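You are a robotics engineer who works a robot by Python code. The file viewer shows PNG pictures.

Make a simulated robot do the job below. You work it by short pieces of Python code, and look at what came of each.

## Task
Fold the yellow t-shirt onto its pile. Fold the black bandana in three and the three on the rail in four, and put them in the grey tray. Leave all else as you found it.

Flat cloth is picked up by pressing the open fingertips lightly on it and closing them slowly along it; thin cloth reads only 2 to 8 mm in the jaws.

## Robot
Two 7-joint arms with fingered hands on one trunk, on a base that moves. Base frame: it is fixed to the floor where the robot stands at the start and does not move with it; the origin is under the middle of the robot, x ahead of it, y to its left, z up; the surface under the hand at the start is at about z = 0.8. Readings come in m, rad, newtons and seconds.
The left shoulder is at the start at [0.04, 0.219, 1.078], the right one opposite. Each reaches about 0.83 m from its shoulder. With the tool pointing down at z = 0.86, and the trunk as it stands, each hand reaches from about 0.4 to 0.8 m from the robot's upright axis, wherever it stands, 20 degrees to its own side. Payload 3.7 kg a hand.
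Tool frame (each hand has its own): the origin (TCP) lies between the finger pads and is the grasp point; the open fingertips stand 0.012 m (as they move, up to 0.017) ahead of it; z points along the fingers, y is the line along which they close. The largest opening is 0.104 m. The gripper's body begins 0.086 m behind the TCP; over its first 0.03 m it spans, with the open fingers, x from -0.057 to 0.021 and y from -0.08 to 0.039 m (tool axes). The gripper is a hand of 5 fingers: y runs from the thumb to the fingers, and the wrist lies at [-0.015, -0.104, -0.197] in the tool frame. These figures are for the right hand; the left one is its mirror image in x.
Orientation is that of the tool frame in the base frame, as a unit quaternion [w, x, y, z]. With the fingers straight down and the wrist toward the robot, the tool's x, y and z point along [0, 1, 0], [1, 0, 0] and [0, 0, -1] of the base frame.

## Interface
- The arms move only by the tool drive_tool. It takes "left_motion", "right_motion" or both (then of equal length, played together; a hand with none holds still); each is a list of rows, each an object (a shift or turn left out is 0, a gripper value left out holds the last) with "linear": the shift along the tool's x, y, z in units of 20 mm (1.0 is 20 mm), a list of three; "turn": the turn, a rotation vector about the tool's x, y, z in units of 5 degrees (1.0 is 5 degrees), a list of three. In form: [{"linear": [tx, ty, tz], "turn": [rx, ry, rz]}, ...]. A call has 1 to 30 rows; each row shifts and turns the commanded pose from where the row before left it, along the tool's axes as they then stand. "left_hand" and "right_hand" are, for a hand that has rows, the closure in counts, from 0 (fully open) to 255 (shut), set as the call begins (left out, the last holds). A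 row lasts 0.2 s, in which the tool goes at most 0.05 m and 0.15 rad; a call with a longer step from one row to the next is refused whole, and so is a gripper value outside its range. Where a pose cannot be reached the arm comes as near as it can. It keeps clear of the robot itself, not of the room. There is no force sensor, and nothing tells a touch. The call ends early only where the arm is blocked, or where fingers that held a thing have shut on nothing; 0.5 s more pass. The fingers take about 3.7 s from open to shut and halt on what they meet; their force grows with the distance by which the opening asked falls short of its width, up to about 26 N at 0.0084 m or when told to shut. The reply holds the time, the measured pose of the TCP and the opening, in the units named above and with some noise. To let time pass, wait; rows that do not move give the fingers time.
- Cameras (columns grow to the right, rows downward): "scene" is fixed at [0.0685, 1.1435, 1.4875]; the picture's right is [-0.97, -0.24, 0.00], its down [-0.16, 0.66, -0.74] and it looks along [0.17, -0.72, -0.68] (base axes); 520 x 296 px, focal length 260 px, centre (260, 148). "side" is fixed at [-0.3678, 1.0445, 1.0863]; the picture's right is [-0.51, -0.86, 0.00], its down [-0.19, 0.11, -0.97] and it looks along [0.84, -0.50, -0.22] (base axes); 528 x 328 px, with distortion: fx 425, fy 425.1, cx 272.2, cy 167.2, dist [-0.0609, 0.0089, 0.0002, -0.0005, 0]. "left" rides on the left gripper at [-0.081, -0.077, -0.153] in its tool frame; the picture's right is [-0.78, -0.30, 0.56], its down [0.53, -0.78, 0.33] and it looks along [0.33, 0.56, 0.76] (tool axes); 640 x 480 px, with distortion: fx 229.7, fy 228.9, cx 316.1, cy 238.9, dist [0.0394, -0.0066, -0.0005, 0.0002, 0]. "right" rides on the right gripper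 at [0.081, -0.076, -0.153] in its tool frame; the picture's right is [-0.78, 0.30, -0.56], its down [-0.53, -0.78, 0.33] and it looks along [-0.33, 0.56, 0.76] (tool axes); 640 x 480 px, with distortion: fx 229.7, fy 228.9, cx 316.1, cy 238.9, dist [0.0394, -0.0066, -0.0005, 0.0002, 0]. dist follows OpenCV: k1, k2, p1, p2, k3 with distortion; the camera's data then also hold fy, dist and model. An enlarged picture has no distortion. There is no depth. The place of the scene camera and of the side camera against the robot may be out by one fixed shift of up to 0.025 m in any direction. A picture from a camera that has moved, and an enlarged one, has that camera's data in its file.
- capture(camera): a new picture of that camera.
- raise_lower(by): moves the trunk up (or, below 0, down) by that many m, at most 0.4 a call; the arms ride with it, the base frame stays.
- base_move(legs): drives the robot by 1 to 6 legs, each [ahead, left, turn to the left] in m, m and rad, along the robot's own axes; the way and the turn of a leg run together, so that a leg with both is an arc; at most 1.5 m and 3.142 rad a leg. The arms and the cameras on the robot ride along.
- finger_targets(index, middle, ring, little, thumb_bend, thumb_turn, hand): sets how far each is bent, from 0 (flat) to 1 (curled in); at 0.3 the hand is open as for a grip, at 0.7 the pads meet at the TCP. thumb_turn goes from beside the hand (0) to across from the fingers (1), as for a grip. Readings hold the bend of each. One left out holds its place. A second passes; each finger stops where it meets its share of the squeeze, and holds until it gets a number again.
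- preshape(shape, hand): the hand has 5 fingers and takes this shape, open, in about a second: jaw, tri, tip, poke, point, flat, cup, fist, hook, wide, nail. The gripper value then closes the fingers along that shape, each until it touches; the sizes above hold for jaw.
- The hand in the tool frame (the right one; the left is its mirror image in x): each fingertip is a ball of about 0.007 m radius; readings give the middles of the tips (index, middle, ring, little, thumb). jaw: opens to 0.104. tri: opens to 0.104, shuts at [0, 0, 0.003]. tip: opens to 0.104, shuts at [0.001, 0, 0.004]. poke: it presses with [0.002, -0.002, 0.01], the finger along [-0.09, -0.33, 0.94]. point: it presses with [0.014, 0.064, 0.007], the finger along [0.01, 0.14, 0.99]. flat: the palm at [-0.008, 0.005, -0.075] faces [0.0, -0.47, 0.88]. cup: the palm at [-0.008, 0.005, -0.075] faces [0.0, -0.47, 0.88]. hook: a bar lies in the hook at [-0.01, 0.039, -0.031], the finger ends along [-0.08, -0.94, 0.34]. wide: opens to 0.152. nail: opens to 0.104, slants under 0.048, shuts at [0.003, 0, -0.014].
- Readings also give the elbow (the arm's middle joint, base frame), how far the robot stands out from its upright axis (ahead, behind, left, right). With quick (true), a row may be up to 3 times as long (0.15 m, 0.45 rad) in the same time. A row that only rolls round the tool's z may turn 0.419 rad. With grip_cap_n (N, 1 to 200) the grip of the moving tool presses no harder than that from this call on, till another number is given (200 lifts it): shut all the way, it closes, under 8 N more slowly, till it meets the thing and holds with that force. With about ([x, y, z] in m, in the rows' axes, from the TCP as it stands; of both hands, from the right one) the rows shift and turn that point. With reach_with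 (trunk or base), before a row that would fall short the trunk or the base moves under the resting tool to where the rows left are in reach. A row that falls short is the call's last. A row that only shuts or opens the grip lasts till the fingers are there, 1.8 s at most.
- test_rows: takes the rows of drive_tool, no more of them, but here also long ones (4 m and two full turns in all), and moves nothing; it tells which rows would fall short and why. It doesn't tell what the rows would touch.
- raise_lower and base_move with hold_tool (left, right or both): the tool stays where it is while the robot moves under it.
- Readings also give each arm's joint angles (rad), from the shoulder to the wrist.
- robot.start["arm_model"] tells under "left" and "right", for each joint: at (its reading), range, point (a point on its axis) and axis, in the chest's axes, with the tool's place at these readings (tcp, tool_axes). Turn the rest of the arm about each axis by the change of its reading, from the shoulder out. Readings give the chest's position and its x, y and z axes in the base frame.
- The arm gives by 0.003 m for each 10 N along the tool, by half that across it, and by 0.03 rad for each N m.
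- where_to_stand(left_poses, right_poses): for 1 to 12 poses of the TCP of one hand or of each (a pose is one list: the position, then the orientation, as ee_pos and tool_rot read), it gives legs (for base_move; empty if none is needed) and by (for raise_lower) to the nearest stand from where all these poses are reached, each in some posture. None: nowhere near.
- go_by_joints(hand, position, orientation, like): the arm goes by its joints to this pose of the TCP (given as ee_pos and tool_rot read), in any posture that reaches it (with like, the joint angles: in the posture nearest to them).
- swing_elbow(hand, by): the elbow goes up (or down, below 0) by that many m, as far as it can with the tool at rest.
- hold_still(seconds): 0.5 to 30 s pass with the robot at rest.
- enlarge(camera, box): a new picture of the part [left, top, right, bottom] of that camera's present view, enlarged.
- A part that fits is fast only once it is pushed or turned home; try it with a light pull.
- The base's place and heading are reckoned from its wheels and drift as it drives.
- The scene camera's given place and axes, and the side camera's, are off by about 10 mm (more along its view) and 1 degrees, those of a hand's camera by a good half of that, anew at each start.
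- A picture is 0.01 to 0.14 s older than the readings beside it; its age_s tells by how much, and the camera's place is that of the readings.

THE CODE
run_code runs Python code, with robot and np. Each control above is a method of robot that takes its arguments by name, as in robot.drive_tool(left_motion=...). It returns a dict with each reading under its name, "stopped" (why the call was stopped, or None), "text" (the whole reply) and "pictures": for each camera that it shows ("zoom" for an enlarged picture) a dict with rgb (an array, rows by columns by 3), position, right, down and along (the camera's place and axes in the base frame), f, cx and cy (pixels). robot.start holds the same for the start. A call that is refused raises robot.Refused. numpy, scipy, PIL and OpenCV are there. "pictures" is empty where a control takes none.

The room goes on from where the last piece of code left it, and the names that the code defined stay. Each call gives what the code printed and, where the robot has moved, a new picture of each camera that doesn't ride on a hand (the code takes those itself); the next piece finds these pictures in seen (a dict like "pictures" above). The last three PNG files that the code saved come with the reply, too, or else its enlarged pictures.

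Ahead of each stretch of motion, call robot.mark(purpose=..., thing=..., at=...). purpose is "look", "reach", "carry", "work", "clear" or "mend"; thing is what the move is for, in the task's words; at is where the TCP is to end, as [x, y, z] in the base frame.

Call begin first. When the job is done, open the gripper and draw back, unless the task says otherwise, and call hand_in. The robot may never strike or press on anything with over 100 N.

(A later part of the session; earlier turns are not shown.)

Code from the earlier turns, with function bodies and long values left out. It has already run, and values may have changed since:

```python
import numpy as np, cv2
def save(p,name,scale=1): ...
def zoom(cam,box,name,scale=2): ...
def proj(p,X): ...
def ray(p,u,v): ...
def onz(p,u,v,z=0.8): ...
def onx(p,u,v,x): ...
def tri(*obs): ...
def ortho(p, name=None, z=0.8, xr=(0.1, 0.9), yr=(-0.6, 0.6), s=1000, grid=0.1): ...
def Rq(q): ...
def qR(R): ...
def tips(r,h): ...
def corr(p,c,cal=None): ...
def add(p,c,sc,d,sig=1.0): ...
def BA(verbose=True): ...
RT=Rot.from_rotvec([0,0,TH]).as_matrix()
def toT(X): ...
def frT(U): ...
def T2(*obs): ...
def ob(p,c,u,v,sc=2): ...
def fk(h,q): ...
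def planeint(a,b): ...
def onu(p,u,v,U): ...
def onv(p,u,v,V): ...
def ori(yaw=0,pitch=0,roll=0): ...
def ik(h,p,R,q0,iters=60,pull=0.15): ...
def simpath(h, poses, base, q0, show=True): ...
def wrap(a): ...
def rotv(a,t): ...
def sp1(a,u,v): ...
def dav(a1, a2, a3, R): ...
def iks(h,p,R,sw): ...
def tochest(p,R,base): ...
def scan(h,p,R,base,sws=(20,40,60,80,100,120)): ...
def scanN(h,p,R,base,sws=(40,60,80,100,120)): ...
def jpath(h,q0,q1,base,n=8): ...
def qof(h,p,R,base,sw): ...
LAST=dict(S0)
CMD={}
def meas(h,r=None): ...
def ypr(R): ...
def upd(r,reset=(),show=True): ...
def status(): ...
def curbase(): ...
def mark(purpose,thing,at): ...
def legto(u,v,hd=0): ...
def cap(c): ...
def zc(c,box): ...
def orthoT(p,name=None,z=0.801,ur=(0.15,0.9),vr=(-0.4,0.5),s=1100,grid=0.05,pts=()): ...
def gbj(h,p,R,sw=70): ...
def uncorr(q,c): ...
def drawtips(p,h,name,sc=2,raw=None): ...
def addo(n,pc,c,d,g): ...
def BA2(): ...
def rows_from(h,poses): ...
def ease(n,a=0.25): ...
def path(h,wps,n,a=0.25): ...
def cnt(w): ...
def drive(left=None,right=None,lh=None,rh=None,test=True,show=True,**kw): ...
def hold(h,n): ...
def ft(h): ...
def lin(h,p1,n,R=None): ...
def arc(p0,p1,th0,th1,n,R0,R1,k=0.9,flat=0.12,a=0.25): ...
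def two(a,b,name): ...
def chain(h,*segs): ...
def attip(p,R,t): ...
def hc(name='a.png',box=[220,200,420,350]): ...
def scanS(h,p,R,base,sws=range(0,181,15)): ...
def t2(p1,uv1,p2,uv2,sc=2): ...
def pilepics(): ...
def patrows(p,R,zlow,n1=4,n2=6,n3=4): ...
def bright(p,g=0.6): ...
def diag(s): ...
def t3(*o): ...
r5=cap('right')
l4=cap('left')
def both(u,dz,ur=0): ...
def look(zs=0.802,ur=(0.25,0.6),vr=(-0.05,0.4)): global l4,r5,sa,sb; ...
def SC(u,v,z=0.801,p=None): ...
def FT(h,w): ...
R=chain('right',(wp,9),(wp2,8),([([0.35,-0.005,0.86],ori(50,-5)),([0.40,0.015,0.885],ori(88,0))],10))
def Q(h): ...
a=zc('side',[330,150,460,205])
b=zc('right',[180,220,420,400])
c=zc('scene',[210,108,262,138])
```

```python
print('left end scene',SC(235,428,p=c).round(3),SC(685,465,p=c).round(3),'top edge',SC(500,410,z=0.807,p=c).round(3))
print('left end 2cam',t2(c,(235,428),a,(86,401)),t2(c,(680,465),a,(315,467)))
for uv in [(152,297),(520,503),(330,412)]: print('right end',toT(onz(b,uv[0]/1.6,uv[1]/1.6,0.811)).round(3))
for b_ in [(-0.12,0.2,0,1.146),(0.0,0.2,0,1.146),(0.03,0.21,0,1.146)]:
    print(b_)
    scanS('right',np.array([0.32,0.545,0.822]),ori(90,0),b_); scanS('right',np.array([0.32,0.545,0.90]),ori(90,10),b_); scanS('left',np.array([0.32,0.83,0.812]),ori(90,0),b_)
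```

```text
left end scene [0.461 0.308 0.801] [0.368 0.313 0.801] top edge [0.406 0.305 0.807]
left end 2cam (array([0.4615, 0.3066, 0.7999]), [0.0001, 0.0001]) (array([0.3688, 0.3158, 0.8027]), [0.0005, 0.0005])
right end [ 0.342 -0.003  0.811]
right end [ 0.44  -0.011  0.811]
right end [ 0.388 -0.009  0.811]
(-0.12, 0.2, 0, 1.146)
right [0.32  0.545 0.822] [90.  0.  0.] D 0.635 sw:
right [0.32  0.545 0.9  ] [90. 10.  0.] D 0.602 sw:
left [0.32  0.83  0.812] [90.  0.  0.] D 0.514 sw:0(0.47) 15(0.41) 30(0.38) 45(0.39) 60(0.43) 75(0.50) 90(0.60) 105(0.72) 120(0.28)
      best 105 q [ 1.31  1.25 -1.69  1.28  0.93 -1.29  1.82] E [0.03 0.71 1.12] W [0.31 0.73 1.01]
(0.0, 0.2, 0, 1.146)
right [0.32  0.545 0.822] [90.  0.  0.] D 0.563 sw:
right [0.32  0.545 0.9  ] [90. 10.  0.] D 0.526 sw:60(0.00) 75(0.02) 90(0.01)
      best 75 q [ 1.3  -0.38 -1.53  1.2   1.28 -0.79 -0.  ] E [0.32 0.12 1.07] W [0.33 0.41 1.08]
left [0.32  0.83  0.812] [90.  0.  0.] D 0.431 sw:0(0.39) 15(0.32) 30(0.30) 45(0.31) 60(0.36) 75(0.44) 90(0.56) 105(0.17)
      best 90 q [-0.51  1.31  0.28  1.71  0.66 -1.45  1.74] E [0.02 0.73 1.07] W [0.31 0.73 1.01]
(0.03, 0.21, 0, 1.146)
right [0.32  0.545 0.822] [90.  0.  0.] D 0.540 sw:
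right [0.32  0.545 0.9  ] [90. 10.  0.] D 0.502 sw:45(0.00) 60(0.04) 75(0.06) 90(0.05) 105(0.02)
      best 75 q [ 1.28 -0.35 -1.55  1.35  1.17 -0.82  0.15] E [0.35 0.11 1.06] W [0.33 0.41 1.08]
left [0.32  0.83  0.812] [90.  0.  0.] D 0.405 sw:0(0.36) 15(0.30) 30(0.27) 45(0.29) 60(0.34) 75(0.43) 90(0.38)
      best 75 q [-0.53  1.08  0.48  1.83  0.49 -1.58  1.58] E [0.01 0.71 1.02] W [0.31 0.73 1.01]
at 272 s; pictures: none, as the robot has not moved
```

```python
print(LAST['trunk travel left (down, up)'])
for b_ in [(0.03,0.21,0,1.06),(0.03,0.2,8,1.146),(0.03,0.2,8,1.08),(0.02,0.18,15,1.10)]:
    print(b_)
    scanS('right',np.array([0.31,0.545,0.822]),ori(90,5),b_); scanS('left',np.array([0.31,0.83,0.812]),ori(90,0),b_)
print('RAIL')
for b_ in [(0.03,0.21,0,1.06),(0.03,0.2,0,1.146),(-0.05,0.2,0,1.08)]:
    print(b_)
    for pit in (120,135):
        scanS('right',np.array([0.61,0.12,1.17]),ori(10,pit),b_); scanS('right',np.array([0.61,0.475,1.17]),ori(25,pit),b_); scanS('left',np.array([0.61,0.725,1.17]),ori(10,pit),b_)
```

```text
[-0.384, 0.088]
(0.03, 0.21, 0, 1.06)
right [0.31  0.545 0.822] [90.  5.  0.] D 0.508 sw:
left [0.31  0.83  0.812] [90.  0.  0.] D 0.379 sw:0(0.12) 15(0.05) 30(0.04) 45(0.08) 60(0.16) 75(0.28) 150(0.00) 165(0.12) 180(0.17)
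      best 75 q [-0.74  1.17  0.83  1.94  0.66 -1.73  1.53] E [0.   0.72 0.97] W [0.3  0.73 1.01]
(0.03, 0.2, 8, 1.146)
right [0.31  0.545 0.822] [90.  5.  0.] D 0.511 sw:30(0.03) 45(0.08) 60(0.11) 75(0.11) 90(0.09) 105(0.04)
      best 60 q [ 1.02 -0.29 -1.47  1.29  0.91 -0.93  0.12] E [0.34 0.13 0.99] W [0.32 0.42 1.01]
left [0.31  0.83  0.812] [90.  0.  0.] D 0.422 sw:0(0.38) 15(0.31) 30(0.29) 45(0.30) 60(0.35) 75(0.44) 90(0.55) 105(0.69)
      best 105 q [ 0.81  1.51 -1.23  1.75  0.78 -1.32  1.91] E [0.03 0.74 1.13] W [0.3  0.73 1.01]
(0.03, 0.2, 8, 1.08)
right [0.31  0.545 0.822] [90.  5.  0.] D 0.498 sw:45(0.05) 60(0.10) 75(0.12) 90(0.11) 105(0.08) 120(0.02)
      best 75 q [ 1.29 -0.29 -1.53  1.37  1.1  -0.92  0.27] E [0.37 0.13 1.  ] W [0.32 0.42 1.01]
left [0.31  0.83  0.812] [90.  0.  0.] D 0.406 sw:0(0.20) 15(0.13) 30(0.11) 45(0.14) 60(0.21) 75(0.32) 90(0.46)
      best 90 q [-0.27  1.45  0.14  1.82  0.78 -1.55  1.71] E [0.   0.73 1.04] W [0.3  0.73 1.01]
(0.02, 0.18, 15, 1.1)
right [0.31  0.545 0.822] [90.  5.  0.] D 0.503 sw:30(0.06) 45(0.13) 60(0.17) 75(0.19) 90(0.18) 105(0.15) 120(0.09) 135(0.00)
      best 75 q [ 1.26 -0.21 -1.54  1.34  1.05 -0.89  0.3 ] E [0.37 0.13 1.01] W [0.32 0.42 1.01]
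left [0.31  0.83  0.812] [90.  0.  0.] D 0.449 sw:0(0.31) 15(0.25) 30(0.23) 45(0.25) 60(0.31) 75(0.40) 90(0.53) 105(0.56)
      best 105 q [ 1.68  1.32 -2.01  1.63  0.92 -1.33  1.81] E [0.02 0.72 1.1 ] W [0.3  0.73 1.01]
RAIL
(0.03, 0.21, 0, 1.06)
right [0.61 0.12 1.17] [-170.   60. -180.] D 0.445 sw:15(0.27) 30(0.58) 45(0.72) 60(0.78) 75(0.76) 90(0.57) 105(0.37) 120(0.19) 135(0.04)
      best 60 q [ 1.01  0.47 -1.04  1.64 -1.73 -1.05  2.22] E [ 0.32 -0.14  0.91] W [0.5  0.08 0.98]
right [0.61  0.475 1.17 ] [-155.   60.  180.] D 0.615 sw:
left [0.61  0.725 1.17 ] [-170.   60. -180.] D 0.520 sw:60(0.01) 75(0.07) 90(0.09) 105(0.07) 120(0.03)
      best 90 q [ 1.22  1.18 -1.33  1.24 -1.58 -1.3   2.91] E [0.2  0.71 1.02] W [0.49 0.72 0.98]
right [0.61 0.12 1.17] [-170.   45. -180.] D 0.502 sw:15(0.05) 30(0.29) 45(0.43) 60(0.53) 75(0.55) 90(0.38) 105(0.21) 120(0.05)
      best 75 q [ 1.22  0.42 -1.34  1.35 -1.81 -1.46  2.42] E [ 0.35 -0.12  0.96] W [0.55 0.09 0.96]
right [0.61  0.475 1.17 ] [-155.   45.  180.] D 0.669 sw:
left [0.61  0.725 1.17 ] [-170.   45. -180.] D 0.572 sw:30(0.04)
      best 30 q [ 0.87  0.67 -0.12  0.86 -2.64 -1.23 -2.96] E [0.27 0.62 0.91] W [0.54 0.73 0.96]
(0.03, 0.2, 0, 1.146)
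right [0.61 0.12 1.17] [-170.   60. -180.] D 0.470 sw:15(0.14) 30(0.43) 45(0.58) 60(0.67) 75(0.63) 90(0.45) 105(0.26) 120(0.08)
      best 60 q [ 0.89  0.43 -1.1   1.52 -1.9  -1.19  2.34] E [ 0.3  -0.14  0.97] W [0.5  0.08 0.98]
right [0.61  0.475 1.17 ] [-155.   60.  180.] D 0.639 sw:
left [0.61  0.725 1.17 ] [-170.   60. -180.] D 0.545 sw:30(0.07)
      best 30 q [ 0.56  0.65  0.07  1.07 -2.72 -1.   -2.94] E [0.22 0.61 0.95] W [0.49 0.72 0.98]
right [0.61 0.12 1.17] [-170.   45. -180.] D 0.528 sw:15(0.00) 30(0.23) 45(0.36) 60(0.45) 75(0.39) 90(0.25) 105(0.09)
      best 60 q [ 0.95  0.3  -1.13  1.19 -2.12 -1.48  2.55] E [ 0.33 -0.1   0.97] W [0.55 0.09 0.96]
right [0.61  0.475 1.17 ] [-155.   45.  180.] D 0.694 sw:
left [0.61  0.725 1.17 ] [-170.   45. -180.] D 0.598 sw:30(0.13) 45(0.07) 60(0.02) 135(0.03) 150(0.01)
      best 30 q [ 0.88  0.61 -0.15  0.54 -2.68 -1.51 -2.87] E [0.28 0.6  1.  ] W [0.54 0.73 0.96]
(-0.05, 0.2, 0, 1.08)
right [0.61 0.12 1.17] [-170.   60. -180.] D 0.528 sw:15(0.11) 30(0.30) 45(0.42) 60(0.50) 75(0.53) 90(0.52) 105(0.45) 120(0.32) 135(0.17)
      best 75 q [ 1.25  0.35 -1.34  1.19 -1.65 -1.25  2.47] E [ 0.28 -0.11  0.99] W [0.5  0.08 0.98]
right [0.61  0.475 1.17 ] [-155.   60.  180.] D 0.684 sw:
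left [0.61  0.725 1.17 ] [-170.   60. -180.] D 0.595 sw:30(0.10) 45(0.02)
      best 30 q [ 1.04  0.63 -0.24  0.6  -2.72 -1.08 -2.9 ] E [0.22 0.6  0.97] W [0.49 0.72 0.98]
right [0.61 0.12 1.17] [-170.   45. -180.] D 0.584 sw:30(0.08) 45(0.16) 60(0.22) 75(0.25) 90(0.27) 105(0.26) 120(0.18) 135(0.10)
      best 90 q [ 1.37  0.15 -1.62  0.73 -1.59 -1.64  2.73] E [ 0.3  -0.05  1.02] W [0.55 0.09 0.96]
right [0.61  0.475 1.17 ] [-155.   45.  180.] D 0.738 sw:
left [0.61  0.725 1.17 ] [-170.   45. -180.] D 0.648 sw:
at 272 s; pictures: none, as the robot has not moved
```

```python
a=zc('scene',[270,110,470,296]); save(bright(a,0.55),'a.png',2); b=cap('side'); save(bright(b,0.6),'b.png',2)
print(robot.start['stands out'])
t=robot.where_to_stand(right_poses=[[float(x) for x in frT([0.31,0.545,0.822])]+qR(RT@ori(90,5))],left_poses=[[float(x) for x in frT([0.31,0.83,0.812])]+qR(RT@ori(90,0))])['text']; print(t)
```

```text
[0.66, 0.39, 0.6, 0.3]
legs: [[0.15, 0.0, 0.0], [0.0, 0.0, 0.524]]
by: 0.0
at 272 s; pictures: scene, side, a.png, b.png
```

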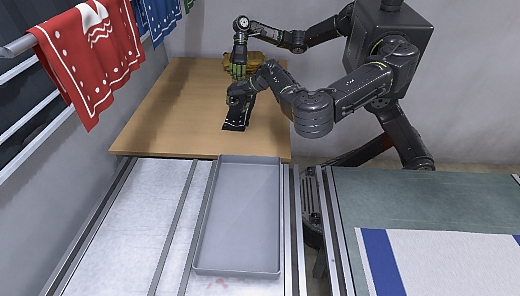

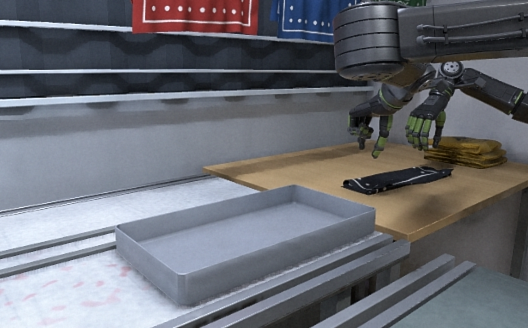

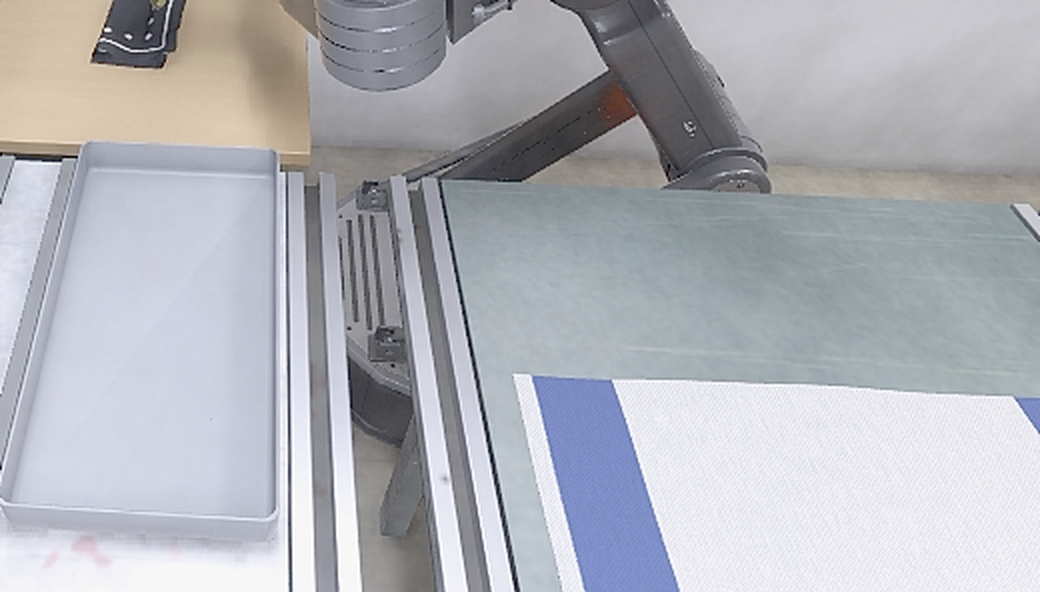

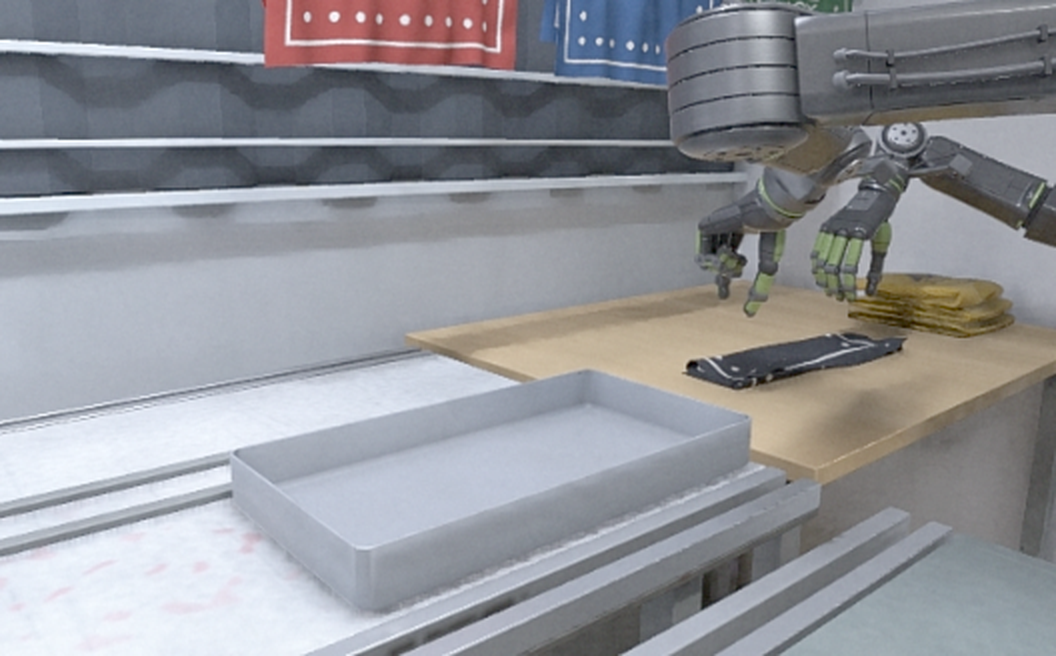

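```python
for uv,z in [((352,425),0.03),((375,438),0.03),((400,445),0.03),((350,380),0.16),((380,400),0.16),((410,402),0.16),((385,533),0.0),((405,535),0.0),((345,350),0.2),((340,215),0.2)]:
    print(uv,z,SC(*uv,z=z,p=a).round(3))
c=zc('scene',[295,155,345,296]); save(bright(c,0.5),'a.png',2)
d=zc('side',[300,230,528,328]); save(bright(d,0.5),'b.png',2)
e=cap('left'); save(bright(e,0.6),'c.png',1.5)
```

```text
(352, 425) 0.03 [0.043 0.382 0.03 ]
(375, 438) 0.03 [0.003 0.404 0.03 ]
(400, 445) 0.03 [-0.04   0.414  0.03 ]
(350, 380) 0.16 [0.061 0.366 0.16 ]
(380, 400) 0.16 [0.012 0.399 0.16 ]
(410, 402) 0.16 [-0.038  0.4    0.16 ]
(385, 533) 0.0 [-0.006  0.556  0.   ]
(405, 535) 0.0 [-0.04   0.557  0.   ]
(345, 350) 0.2 [0.073 0.332 0.2  ]
(340, 215) 0.2 [0.067 0.028 0.2  ]
at 272 s; pictures: a.png, b.png, c.png
```

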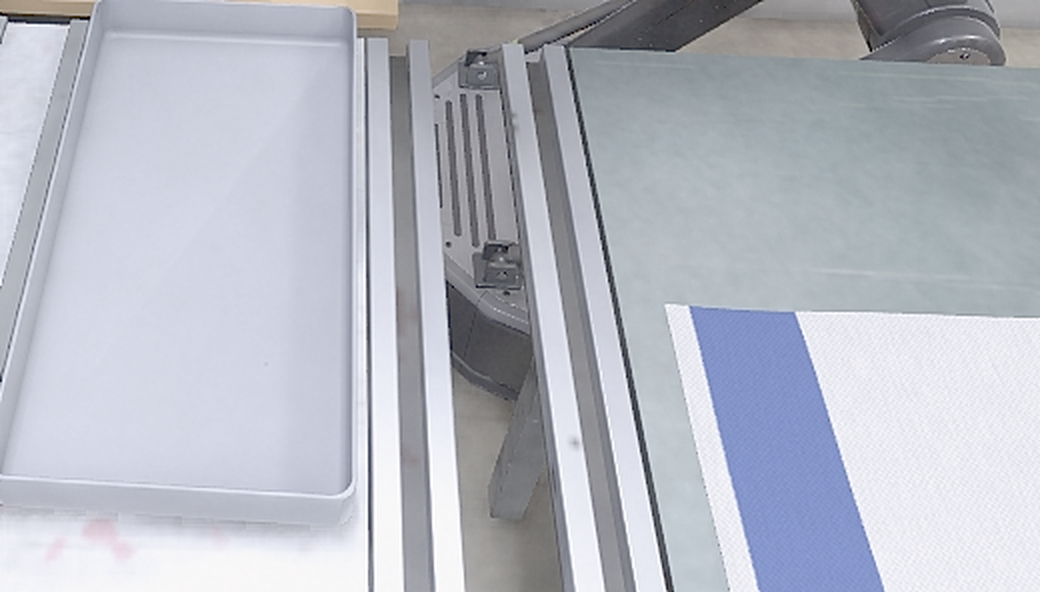

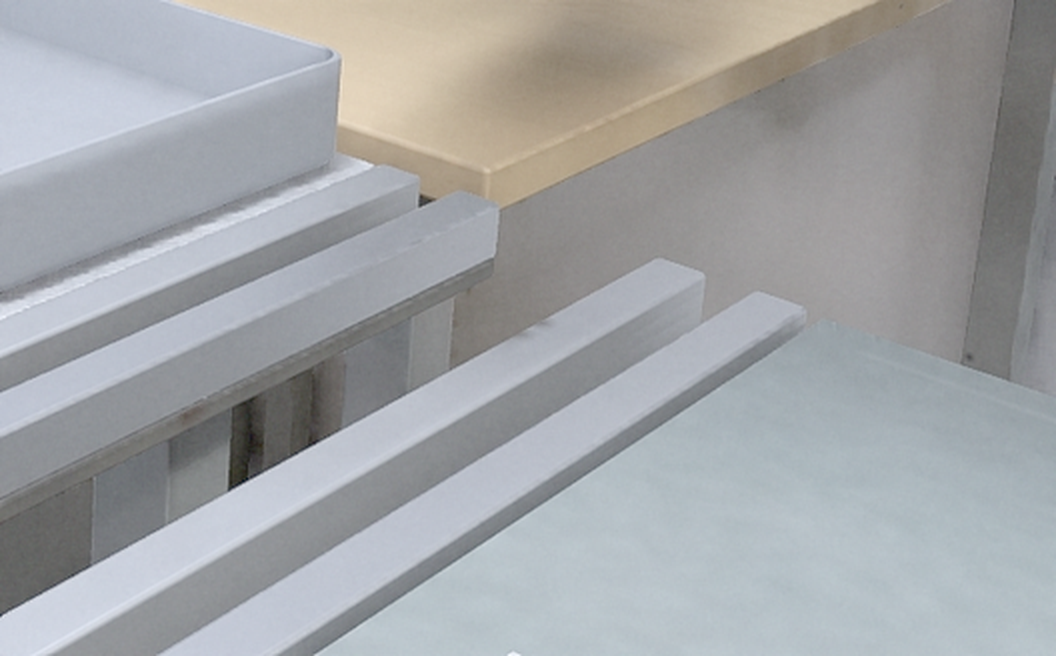

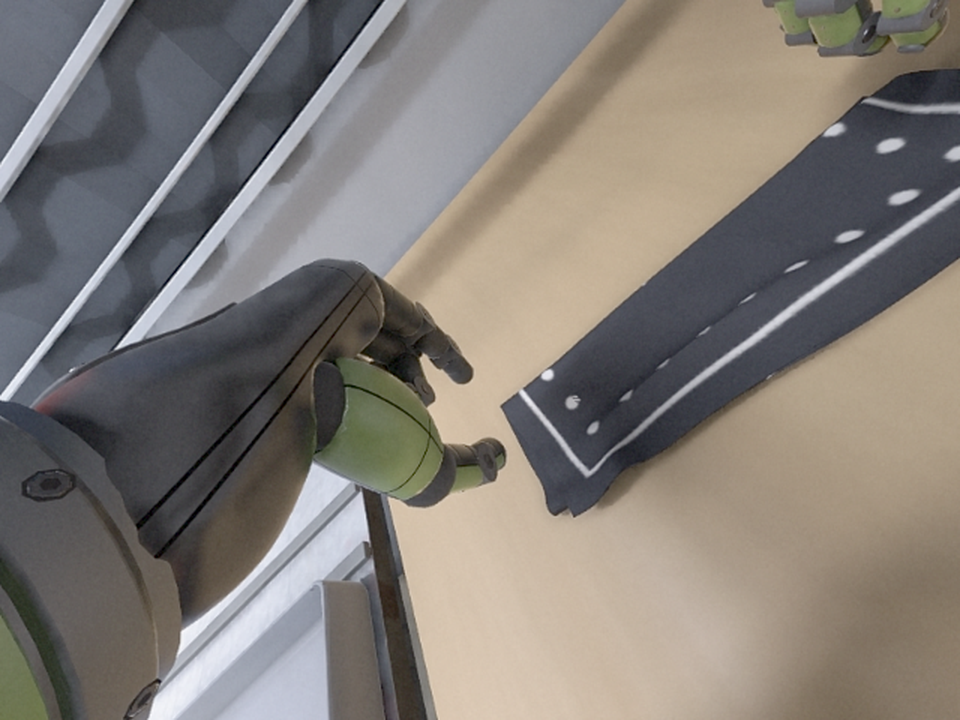

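```python
gl=(np.array([0.410,0.296,0.808]),ori(86,-4)); gr=(np.array([0.383,0.011,0.818]),ori(86,4))
L=chain('left',([([0.41,0.305,0.885],ori(60,0)),([0.41,0.298,0.85],gl[1])],18))
q=simpath('left',L[2::3]+[gl],curbase(),Q('left'))
qr=simpath('right',[gr],curbase(),Q('right'))
ql=simpath('left',[(np.array([0.36,0.36,0.90]),ori(86,-8))],curbase(),q); qr=simpath('right',[(np.array([0.335,0.125,0.908]),ori(86,8))],curbase(),qr)
B=(0.02,0.2,20,1.146)
print('--')
ql2=simpath('left',[(np.array([0.36,0.62,0.90]),ori(98,-8)),(np.array([0.325,0.80,0.90]),ori(90,-8)),(np.array([0.325,0.81,0.815]),ori(90,-8))],B,ql)
qr2=simpath('right',[(np.array([0.40,0.38,0.90]),ori(98,8)),(np.array([0.325,0.555,0.90]),ori(90,8)),(np.array([0.325,0.565,0.825]),ori(90,8))],B,qr)
```

```text
left [0.391 0.302 0.895] err 0.000 q [ 1.42  0.71 -1.65  2.02  0.61 -1.24  1.42] elb [0.17 0.61 1.11] wr [0.26 0.33 1.07]
left [0.4   0.304 0.894] err 0.000 q [ 1.42  0.58 -1.62  1.92  0.65 -1.51  1.67] elb [0.19 0.57 1.1 ] wr [0.27 0.29 1.08]
left [0.407 0.305 0.891] err 0.000 q [ 1.44  0.44 -1.62  1.75  0.77 -1.72  1.92] elb [0.21 0.53 1.11] wr [0.3  0.25 1.08]
left [0.41  0.305 0.886] err 0.000 q [ 1.47  0.32 -1.65  1.55  0.95 -1.84  2.17] elb [0.22 0.49 1.12] wr [0.34 0.23 1.08]
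left [0.41  0.302 0.868] err 0.000 q [ 1.47  0.23 -1.68  1.35  1.12 -1.88  2.42] elb [0.23 0.46 1.12] wr [0.37 0.21 1.07]
left [0.41  0.298 0.85 ] err 0.000 q [ 1.46  0.18 -1.72  1.23  1.21 -1.86  2.54] elb [0.23 0.45 1.11] wr [0.39 0.21 1.05]
left [0.41  0.296 0.808] err 0.000 q [ 1.42  0.14 -1.8   1.16  1.21 -1.77  2.55] elb [0.23 0.44 1.1 ] wr [0.39 0.21 1.01]
right [0.383 0.011 0.818] err 0.000 q [ 0.7   0.54 -0.48  1.37  1.39 -1.53 -1.12] elb [ 0.11 -0.18  0.95] wr [ 0.39 -0.11  1.01]
left [0.36 0.36 0.9 ] err 0.000 q [ 1.67  0.47 -1.83  1.65  1.41 -1.8   2.66] elb [0.21 0.54 1.17] wr [0.34 0.29 1.11]
right [0.335 0.125 0.908] err 0.000 q [ 0.77  0.47 -0.57  1.73  1.39 -1.51 -0.68] elb [ 0.13 -0.16  0.95] wr [ 0.34 -0.01  1.09]
--
left [0.36 0.62 0.9 ] err 0.000 q [ 1.76  0.82 -1.94  1.87  1.29 -1.68  2.4 ] elb [0.12 0.7  1.18] wr [0.36 0.54 1.11]
left [0.325 0.8   0.9  ] err 0.000 q [ 1.75  1.15 -1.94  1.62  1.13 -1.44  1.75] elb [0.02 0.73 1.17] wr [0.31 0.72 1.11]
left [0.325 0.81  0.815] err 0.000 q [ 1.53  1.1  -1.92  1.51  1.05 -1.26  1.81] elb [0.04 0.73 1.13] wr [0.31 0.73 1.02]
right [0.4  0.38 0.9 ] err 0.000 q [ 0.75  0.29 -0.75  1.87  1.08 -1.41 -0.3 ] elb [0.37 0.01 0.93] wr [0.43 0.25 1.08]
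right [0.325 0.555 0.9  ] err 0.000 q [ 0.87 -0.18 -1.    1.51  0.7  -1.28  0.03] elb [0.34 0.16 0.96] wr [0.34 0.42 1.08]
right [0.325 0.565 0.825] err 0.000 q [ 0.79 -0.17 -1.1   1.38  0.67 -1.08 -0.02] elb [0.32 0.15 0.94] wr [0.34 0.43 1.01]
at 272 s; pictures: none, as the robot has not moved
```

```python
mark('reach','black bandana',gl[0])
upd(robot.preshape(shape='jaw',hand='left'),show=False)
L=chain('left',([([0.41,0.305,0.882],ori(60,0)),([0.41,0.297,0.838],gl[1])],18))
R=chain('right',([([0.384,0.011,0.848],gr[1])],18))
drive(left=L,right=R,lh=cnt(0.042))
def ends(ur=(0.3,0.5),vl=(0.22,0.42),vr=(-0.09,0.11),z=0.802,name='c.png'):
    global l4,r5
    l4=zc('left',[190,190,450,400]); r5=zc('right',[190,190,450,400])
    two(orthoT(bright(l4,0.6),z=z-0.004,ur=ur,vr=vl,s=2800,grid=0.02,pts=ft('left')),orthoT(bright(r5,0.6),z=z+0.008,ur=ur,vr=vr,s=2800,grid=0.02,pts=ft('right')),name)
ends(); sa=zc('side',[320,130,470,205]); save(bright(sa,0.6),'a.png',2)
```

```text
t 277.8 stopped None base [-0.1215  0.1995] 0.3 chest z 1.1464
  left [0.4101 0.296  0.8387] [85.8 -3.8 -0.1] d_cmd [ 0.1 -1.   0.7] w 0.0414 elb [0.23 0.45 1.09] q [ 1.4   0.17 -1.65  1.22  1.12 -1.89  2.53]
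  right [0.3848 0.0104 0.8479] [86.   4.3  0.2] d_cmd [ 0.8 -0.6 -0.1] w 0.0413 elb [ 0.12 -0.18  0.95] q [ 0.73  0.53 -0.43  1.41  1.38 -1.61 -1.07]
at 278 s; pictures: scene, side, c.png, a.png
```

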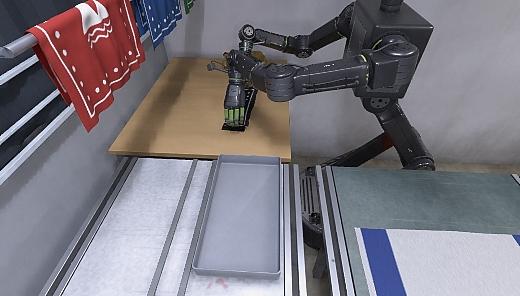

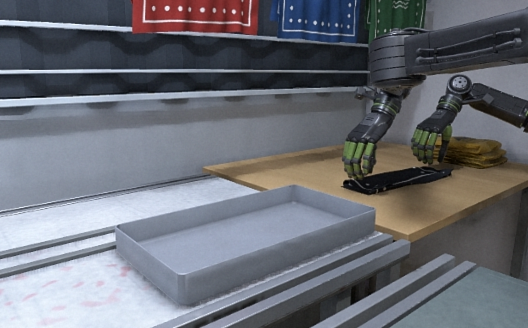

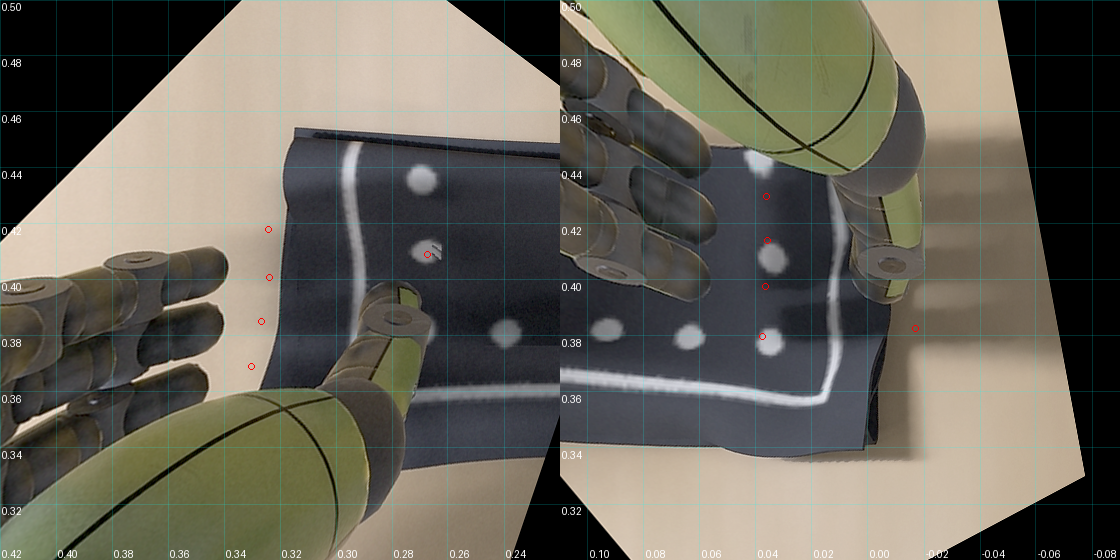

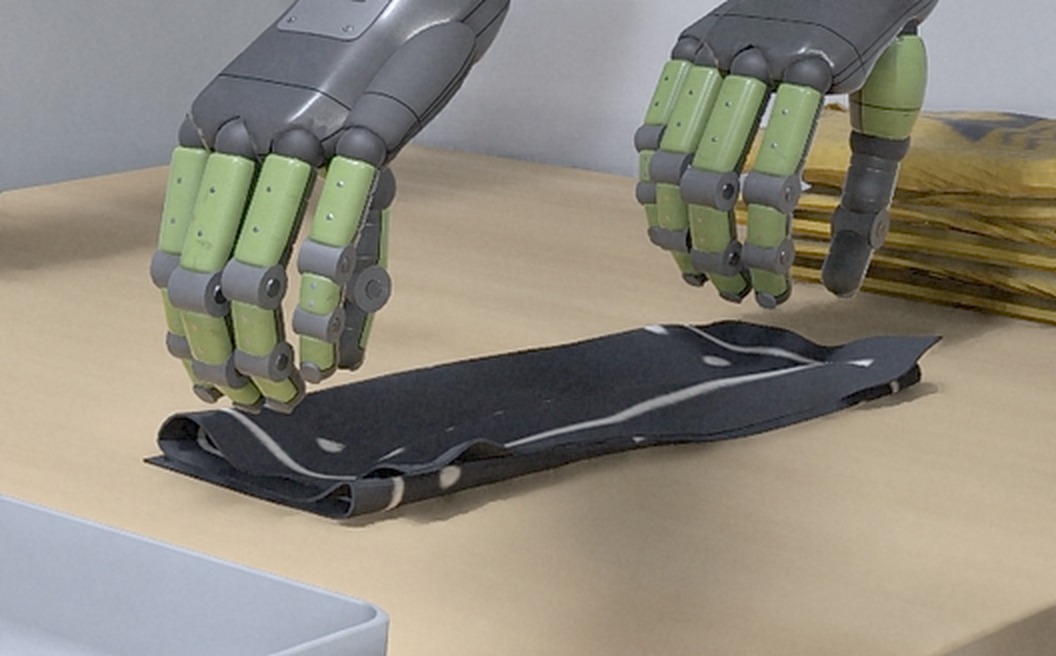

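```python
gl=(np.array([0.407,0.2995,0.8075]),gl[1]); gr=(np.array([0.387,0.012,0.818]),gr[1])
drive(left=path('left',[gl],5)+[gl],right=path('right',[gr],5)+[gr])
```

```text
t 279.2 stopped None base [-0.1215  0.1995] 0.3 chest z 1.1463
  left [0.4071 0.2987 0.8083] [85.7 -3.8 -0.1] d_cmd [ 0.1 -0.8  0.8] w 0.0414 elb [0.22 0.45 1.08] q [ 1.35  0.17 -1.67  1.19  1.09 -1.85  2.53]
  right [0.3874 0.0113 0.8201] [86.   4.3  0.2] d_cmd [ 0.4 -0.7  2.1] w 0.0415 elb [ 0.11 -0.17  0.94] q [ 0.7   0.52 -0.44  1.35  1.36 -1.56 -1.13]
at 279 s; pictures: scene, side
```

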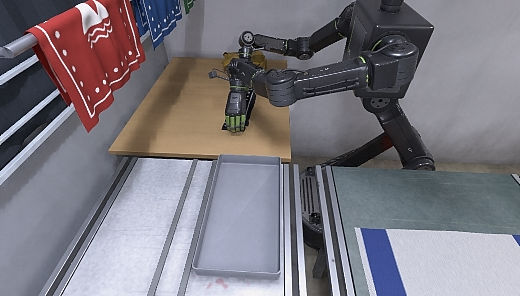

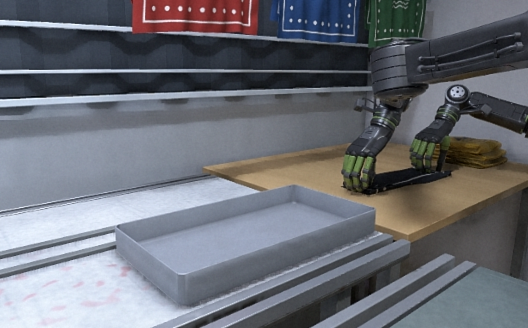

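```python
sa=zc('side',[335,155,455,205]); save(bright(sa,0.6),'a.png',2); hc('b.png',[250,230,390,340]); print(ft('left').round(4),ft('right').round(4))
```

```text
[[0.4152 0.3266 0.8029]
 [0.398  0.3263 0.8016]
 [0.3823 0.3292 0.8065]
 [0.3662 0.333  0.8186]
 [0.4059 0.27   0.8081]] [[ 0.3825  0.0385  0.8182]
 [ 0.4002  0.0374  0.8181]
 [ 0.4166  0.0367  0.8216]
 [ 0.4326  0.0372  0.8334]
 [ 0.3852 -0.0162  0.815 ]]
at 279 s; pictures: a.png, b.png
```

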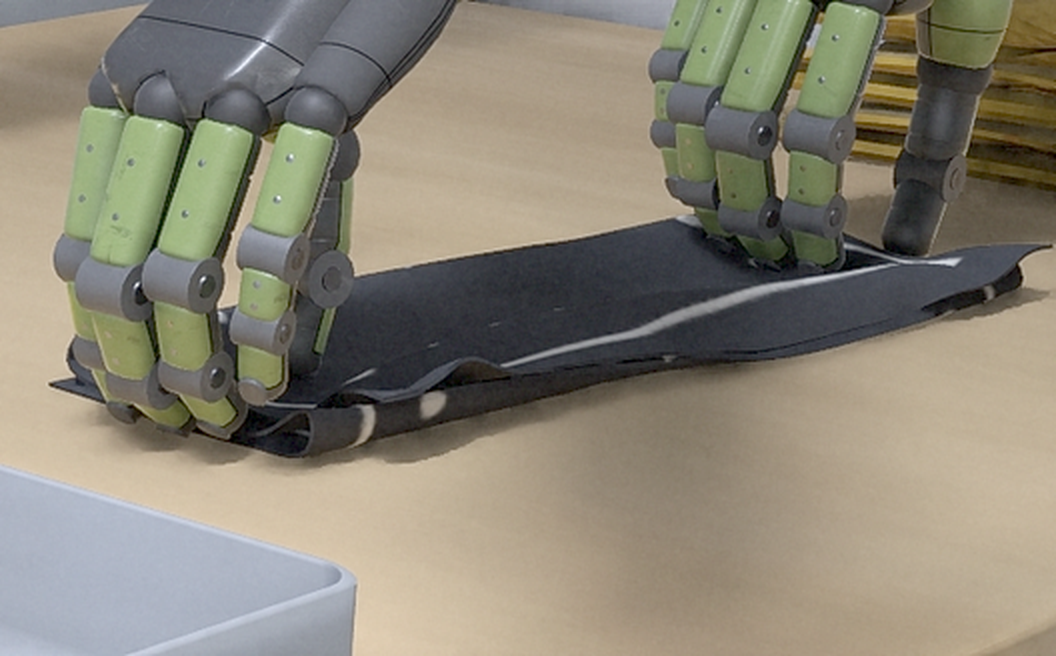

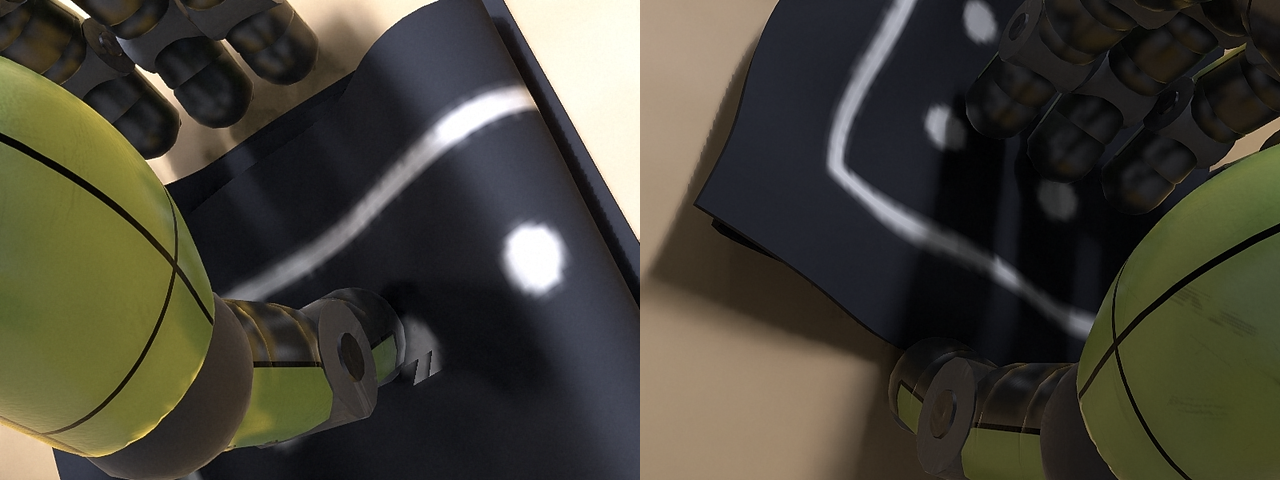

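```python
def closing(h,dz,shift,n=8,extra=2):
    p,R=CMD[h]; y=R[:,1].copy(); y[2]=0; y/=np.linalg.norm(y)
    return [(p+[0,0,dz]+y*shift*min(1,k/n),R) for k in range(1,n+extra+1)]
drive(left=closing('left',-0.003,-0.018),right=closing('right',0,0.018),lh=255,rh=255)
mark('carry','black bandana',[0.325,0.81,0.815])
pl=CMD['left'][0]; pr=CMD['right'][0]
drive(left=path('left',[(pl+[-0.002,0.002,0.035],None)],6),right=path('right',[(pr+[0,0,0.035],None)],6))
sa=zc('side',[330,140,460,205]); save(bright(sa,0.6),'a.png',2); hc('b.png',[230,220,410,360])
```

```text
t 281.7 stopped None base [-0.1215  0.1995] 0.3 chest z 1.1463
  left [0.4063 0.2805 0.8069] [85.7 -3.9 -0.2] d_cmd [ 0.5 -1.1  2.4] w 0.0 elb [0.22 0.43 1.07] q [ 1.34  0.11 -1.66  1.15  1.08 -1.85  2.54]
  right [0.3891 0.0294 0.8199] [86.   4.2  0. ] d_cmd [ 0.8 -0.6  1.9] w 0.0 elb [ 0.12 -0.16  0.94] q [ 0.71  0.48 -0.46  1.36  1.34 -1.55 -1.1 ]
t 284.1 stopped None base [-0.1215  0.1995] 0.3 chest z 1.1462
  left [0.404  0.2835 0.8399] [85.7 -3.8 -0.2] d_cmd [ 0.3 -0.1  0.4] w 0.0 elb [0.23 0.44 1.09] q [ 1.4   0.14 -1.65  1.22  1.13 -1.91  2.56]
  right [0.3884 0.0294 0.8527] [86.   4.1  0.2] d_cmd [ 0.1 -0.6 -0.3] w 0.0 elb [ 0.12 -0.17  0.95] q [ 0.75  0.5  -0.45  1.41  1.36 -1.6  -1.03]
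at 284 s; pictures: scene, side, a.png, b.png
```

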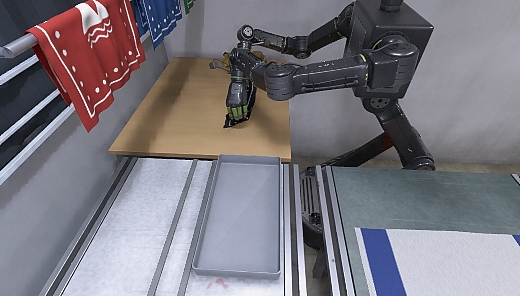

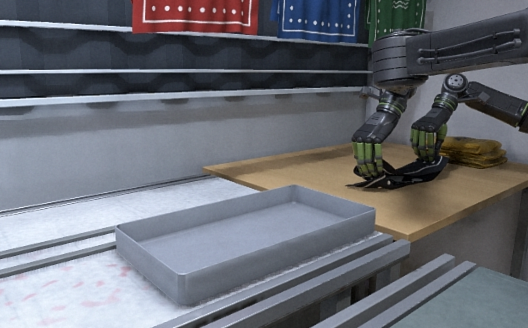

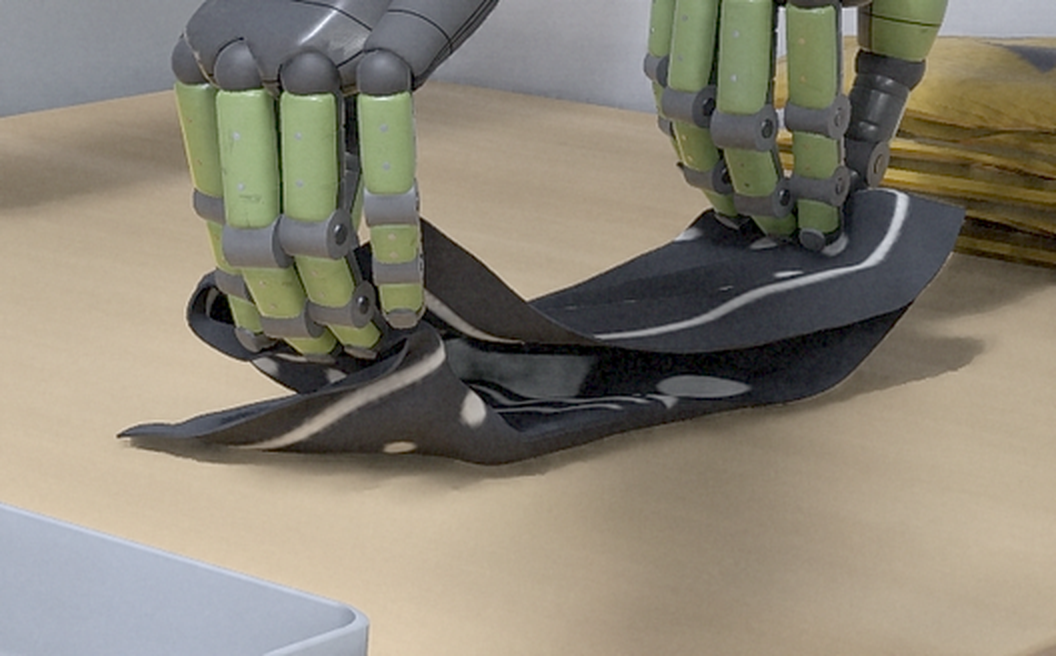

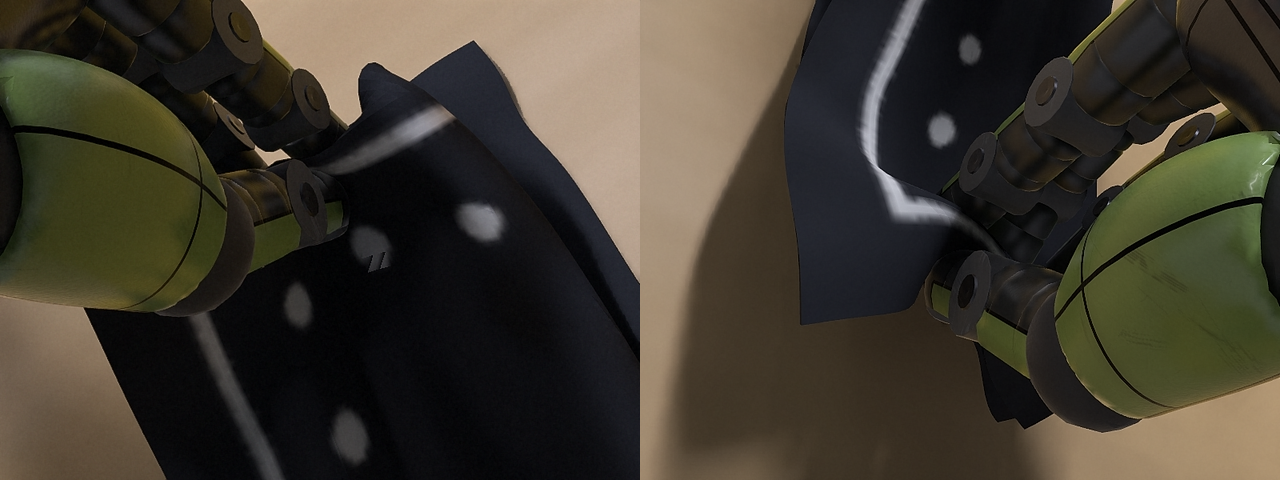

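```python
a=zc('right',[240,250,360,370]); b=cap('left'); c=zc('side',[395,150,460,190])
save(bright(a,0.4),'a.png',1.5); save(bright(b,0.55),'b.png',1.6); save(bright(c,0.45),'c.png',2)
print(LAST['left_bend'],LAST['right_bend']); print(ft('left').round(4),ft('right').round(4))
```

```text
[0.69, 0.71, 0.72, 0.72, 0.7, 1.0] [0.71, 0.72, 0.72, 0.72, 0.62, 1.0]
[[0.4127 0.2867 0.8348]
 [0.3914 0.2868 0.8357]
 [0.3769 0.2842 0.8399]
 [0.3619 0.2888 0.8514]
 [0.4035 0.2772 0.837 ]] [[0.3826 0.0297 0.8501]
 [0.3975 0.0272 0.8501]
 [0.4161 0.027  0.8512]
 [0.4313 0.0272 0.8653]
 [0.388  0.0128 0.8491]]
at 284 s; pictures: a.png, b.png, c.png
```

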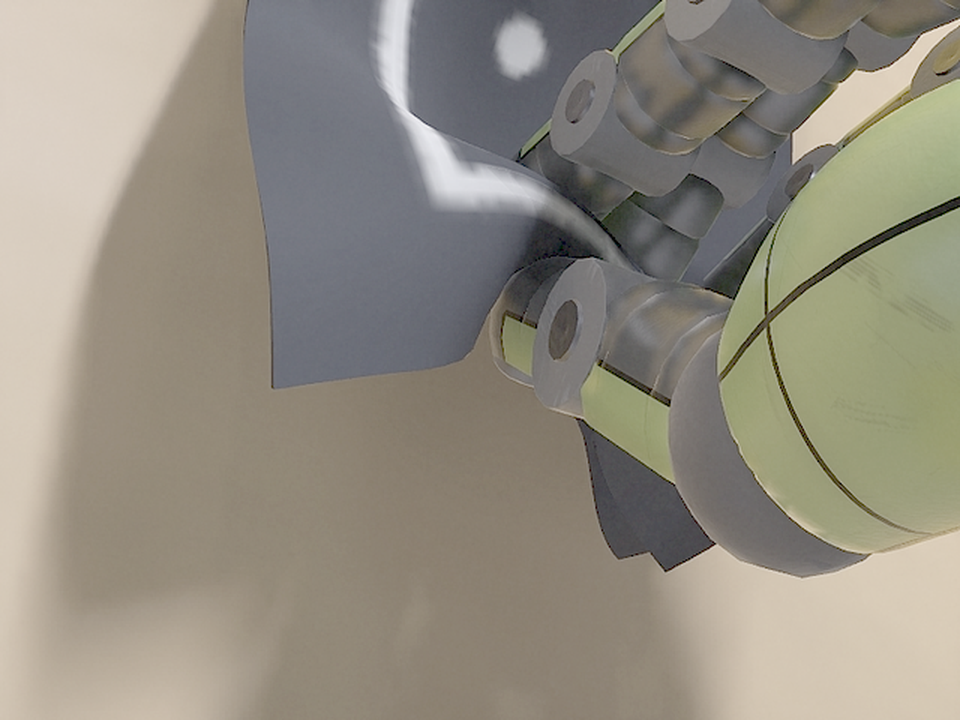

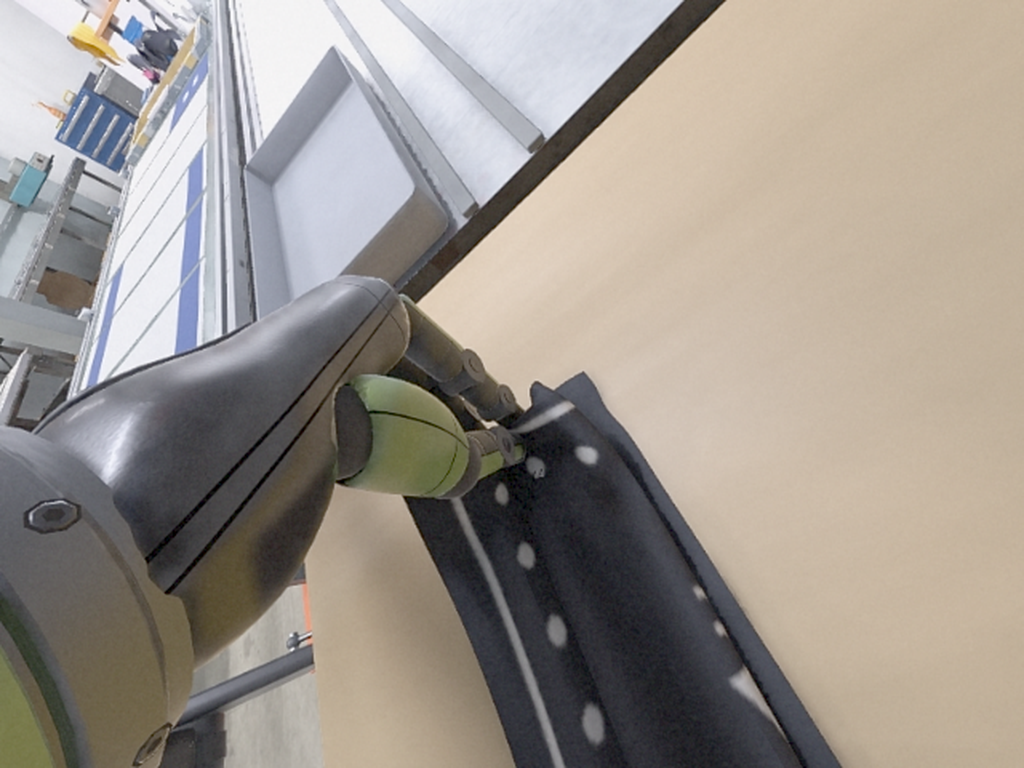

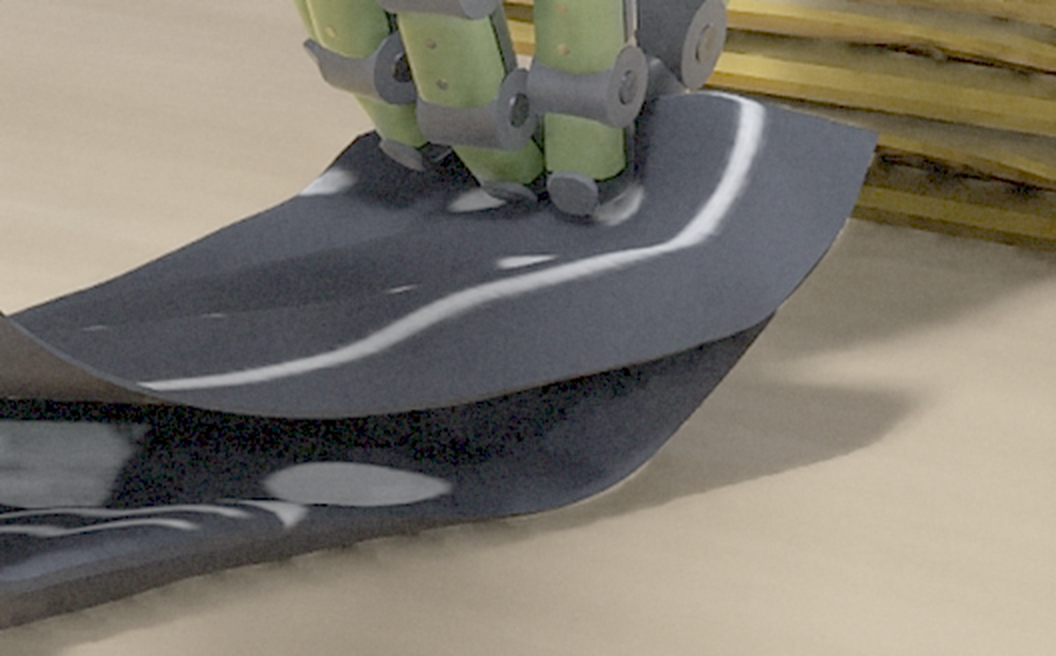

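```python
mark('mend','black bandana',[0.407,0.305,0.812])
p0=np.array([0.406,0.286,0.812]); Rm=ori(86,-7)
drive(left=path('left',[(p0,Rm)],5),show=False)
drive(left=lin('left',p0+[0.0015,0.022,0.003],9)+[(p0+[0.0015,0.022,0.003],Rm)],lh=cnt(0.05))
sa=zc('side',[330,145,420,205]); save(bright(sa,0.5),'a.png',2); l4=zc('left',[240,220,400,360]); save(bright(l4,0.5),'b.png',1.5)
orthoT(bright(l4,0.6),'c.png',z=0.796,ur=(0.32,0.48),vr=(0.24,0.40),s=3600,grid=0.02,pts=ft('left')); print(ft('left').round(4))
```

```text
t 287.8 stopped None base [-0.1215  0.1995] 0.3 chest z 1.1462
  left [0.4082 0.3081 0.8149] [85.8 -6.8 -0.2] d_cmd [ 0.7  0.1 -0.1] w 0.0495 elb [0.22 0.47 1.08] q [ 1.36  0.23 -1.64  1.25  1.1  -1.83  2.52]
  right [0.3884 0.0295 0.8526] [86.   4.1  0.2] d_cmd [ 0.2 -0.5 -0.4] w 0.0 elb [ 0.12 -0.17  0.95] q [ 0.75  0.5  -0.45  1.41  1.36 -1.6  -1.03]
[[0.4167 0.3388 0.8068]
 [0.3995 0.3394 0.8065]
 [0.3834 0.3424 0.8102]
 [0.3671 0.3466 0.8229]
 [0.4054 0.2746 0.816 ]]
at 288 s; pictures: scene, side, a.png, b.png, c.png
```

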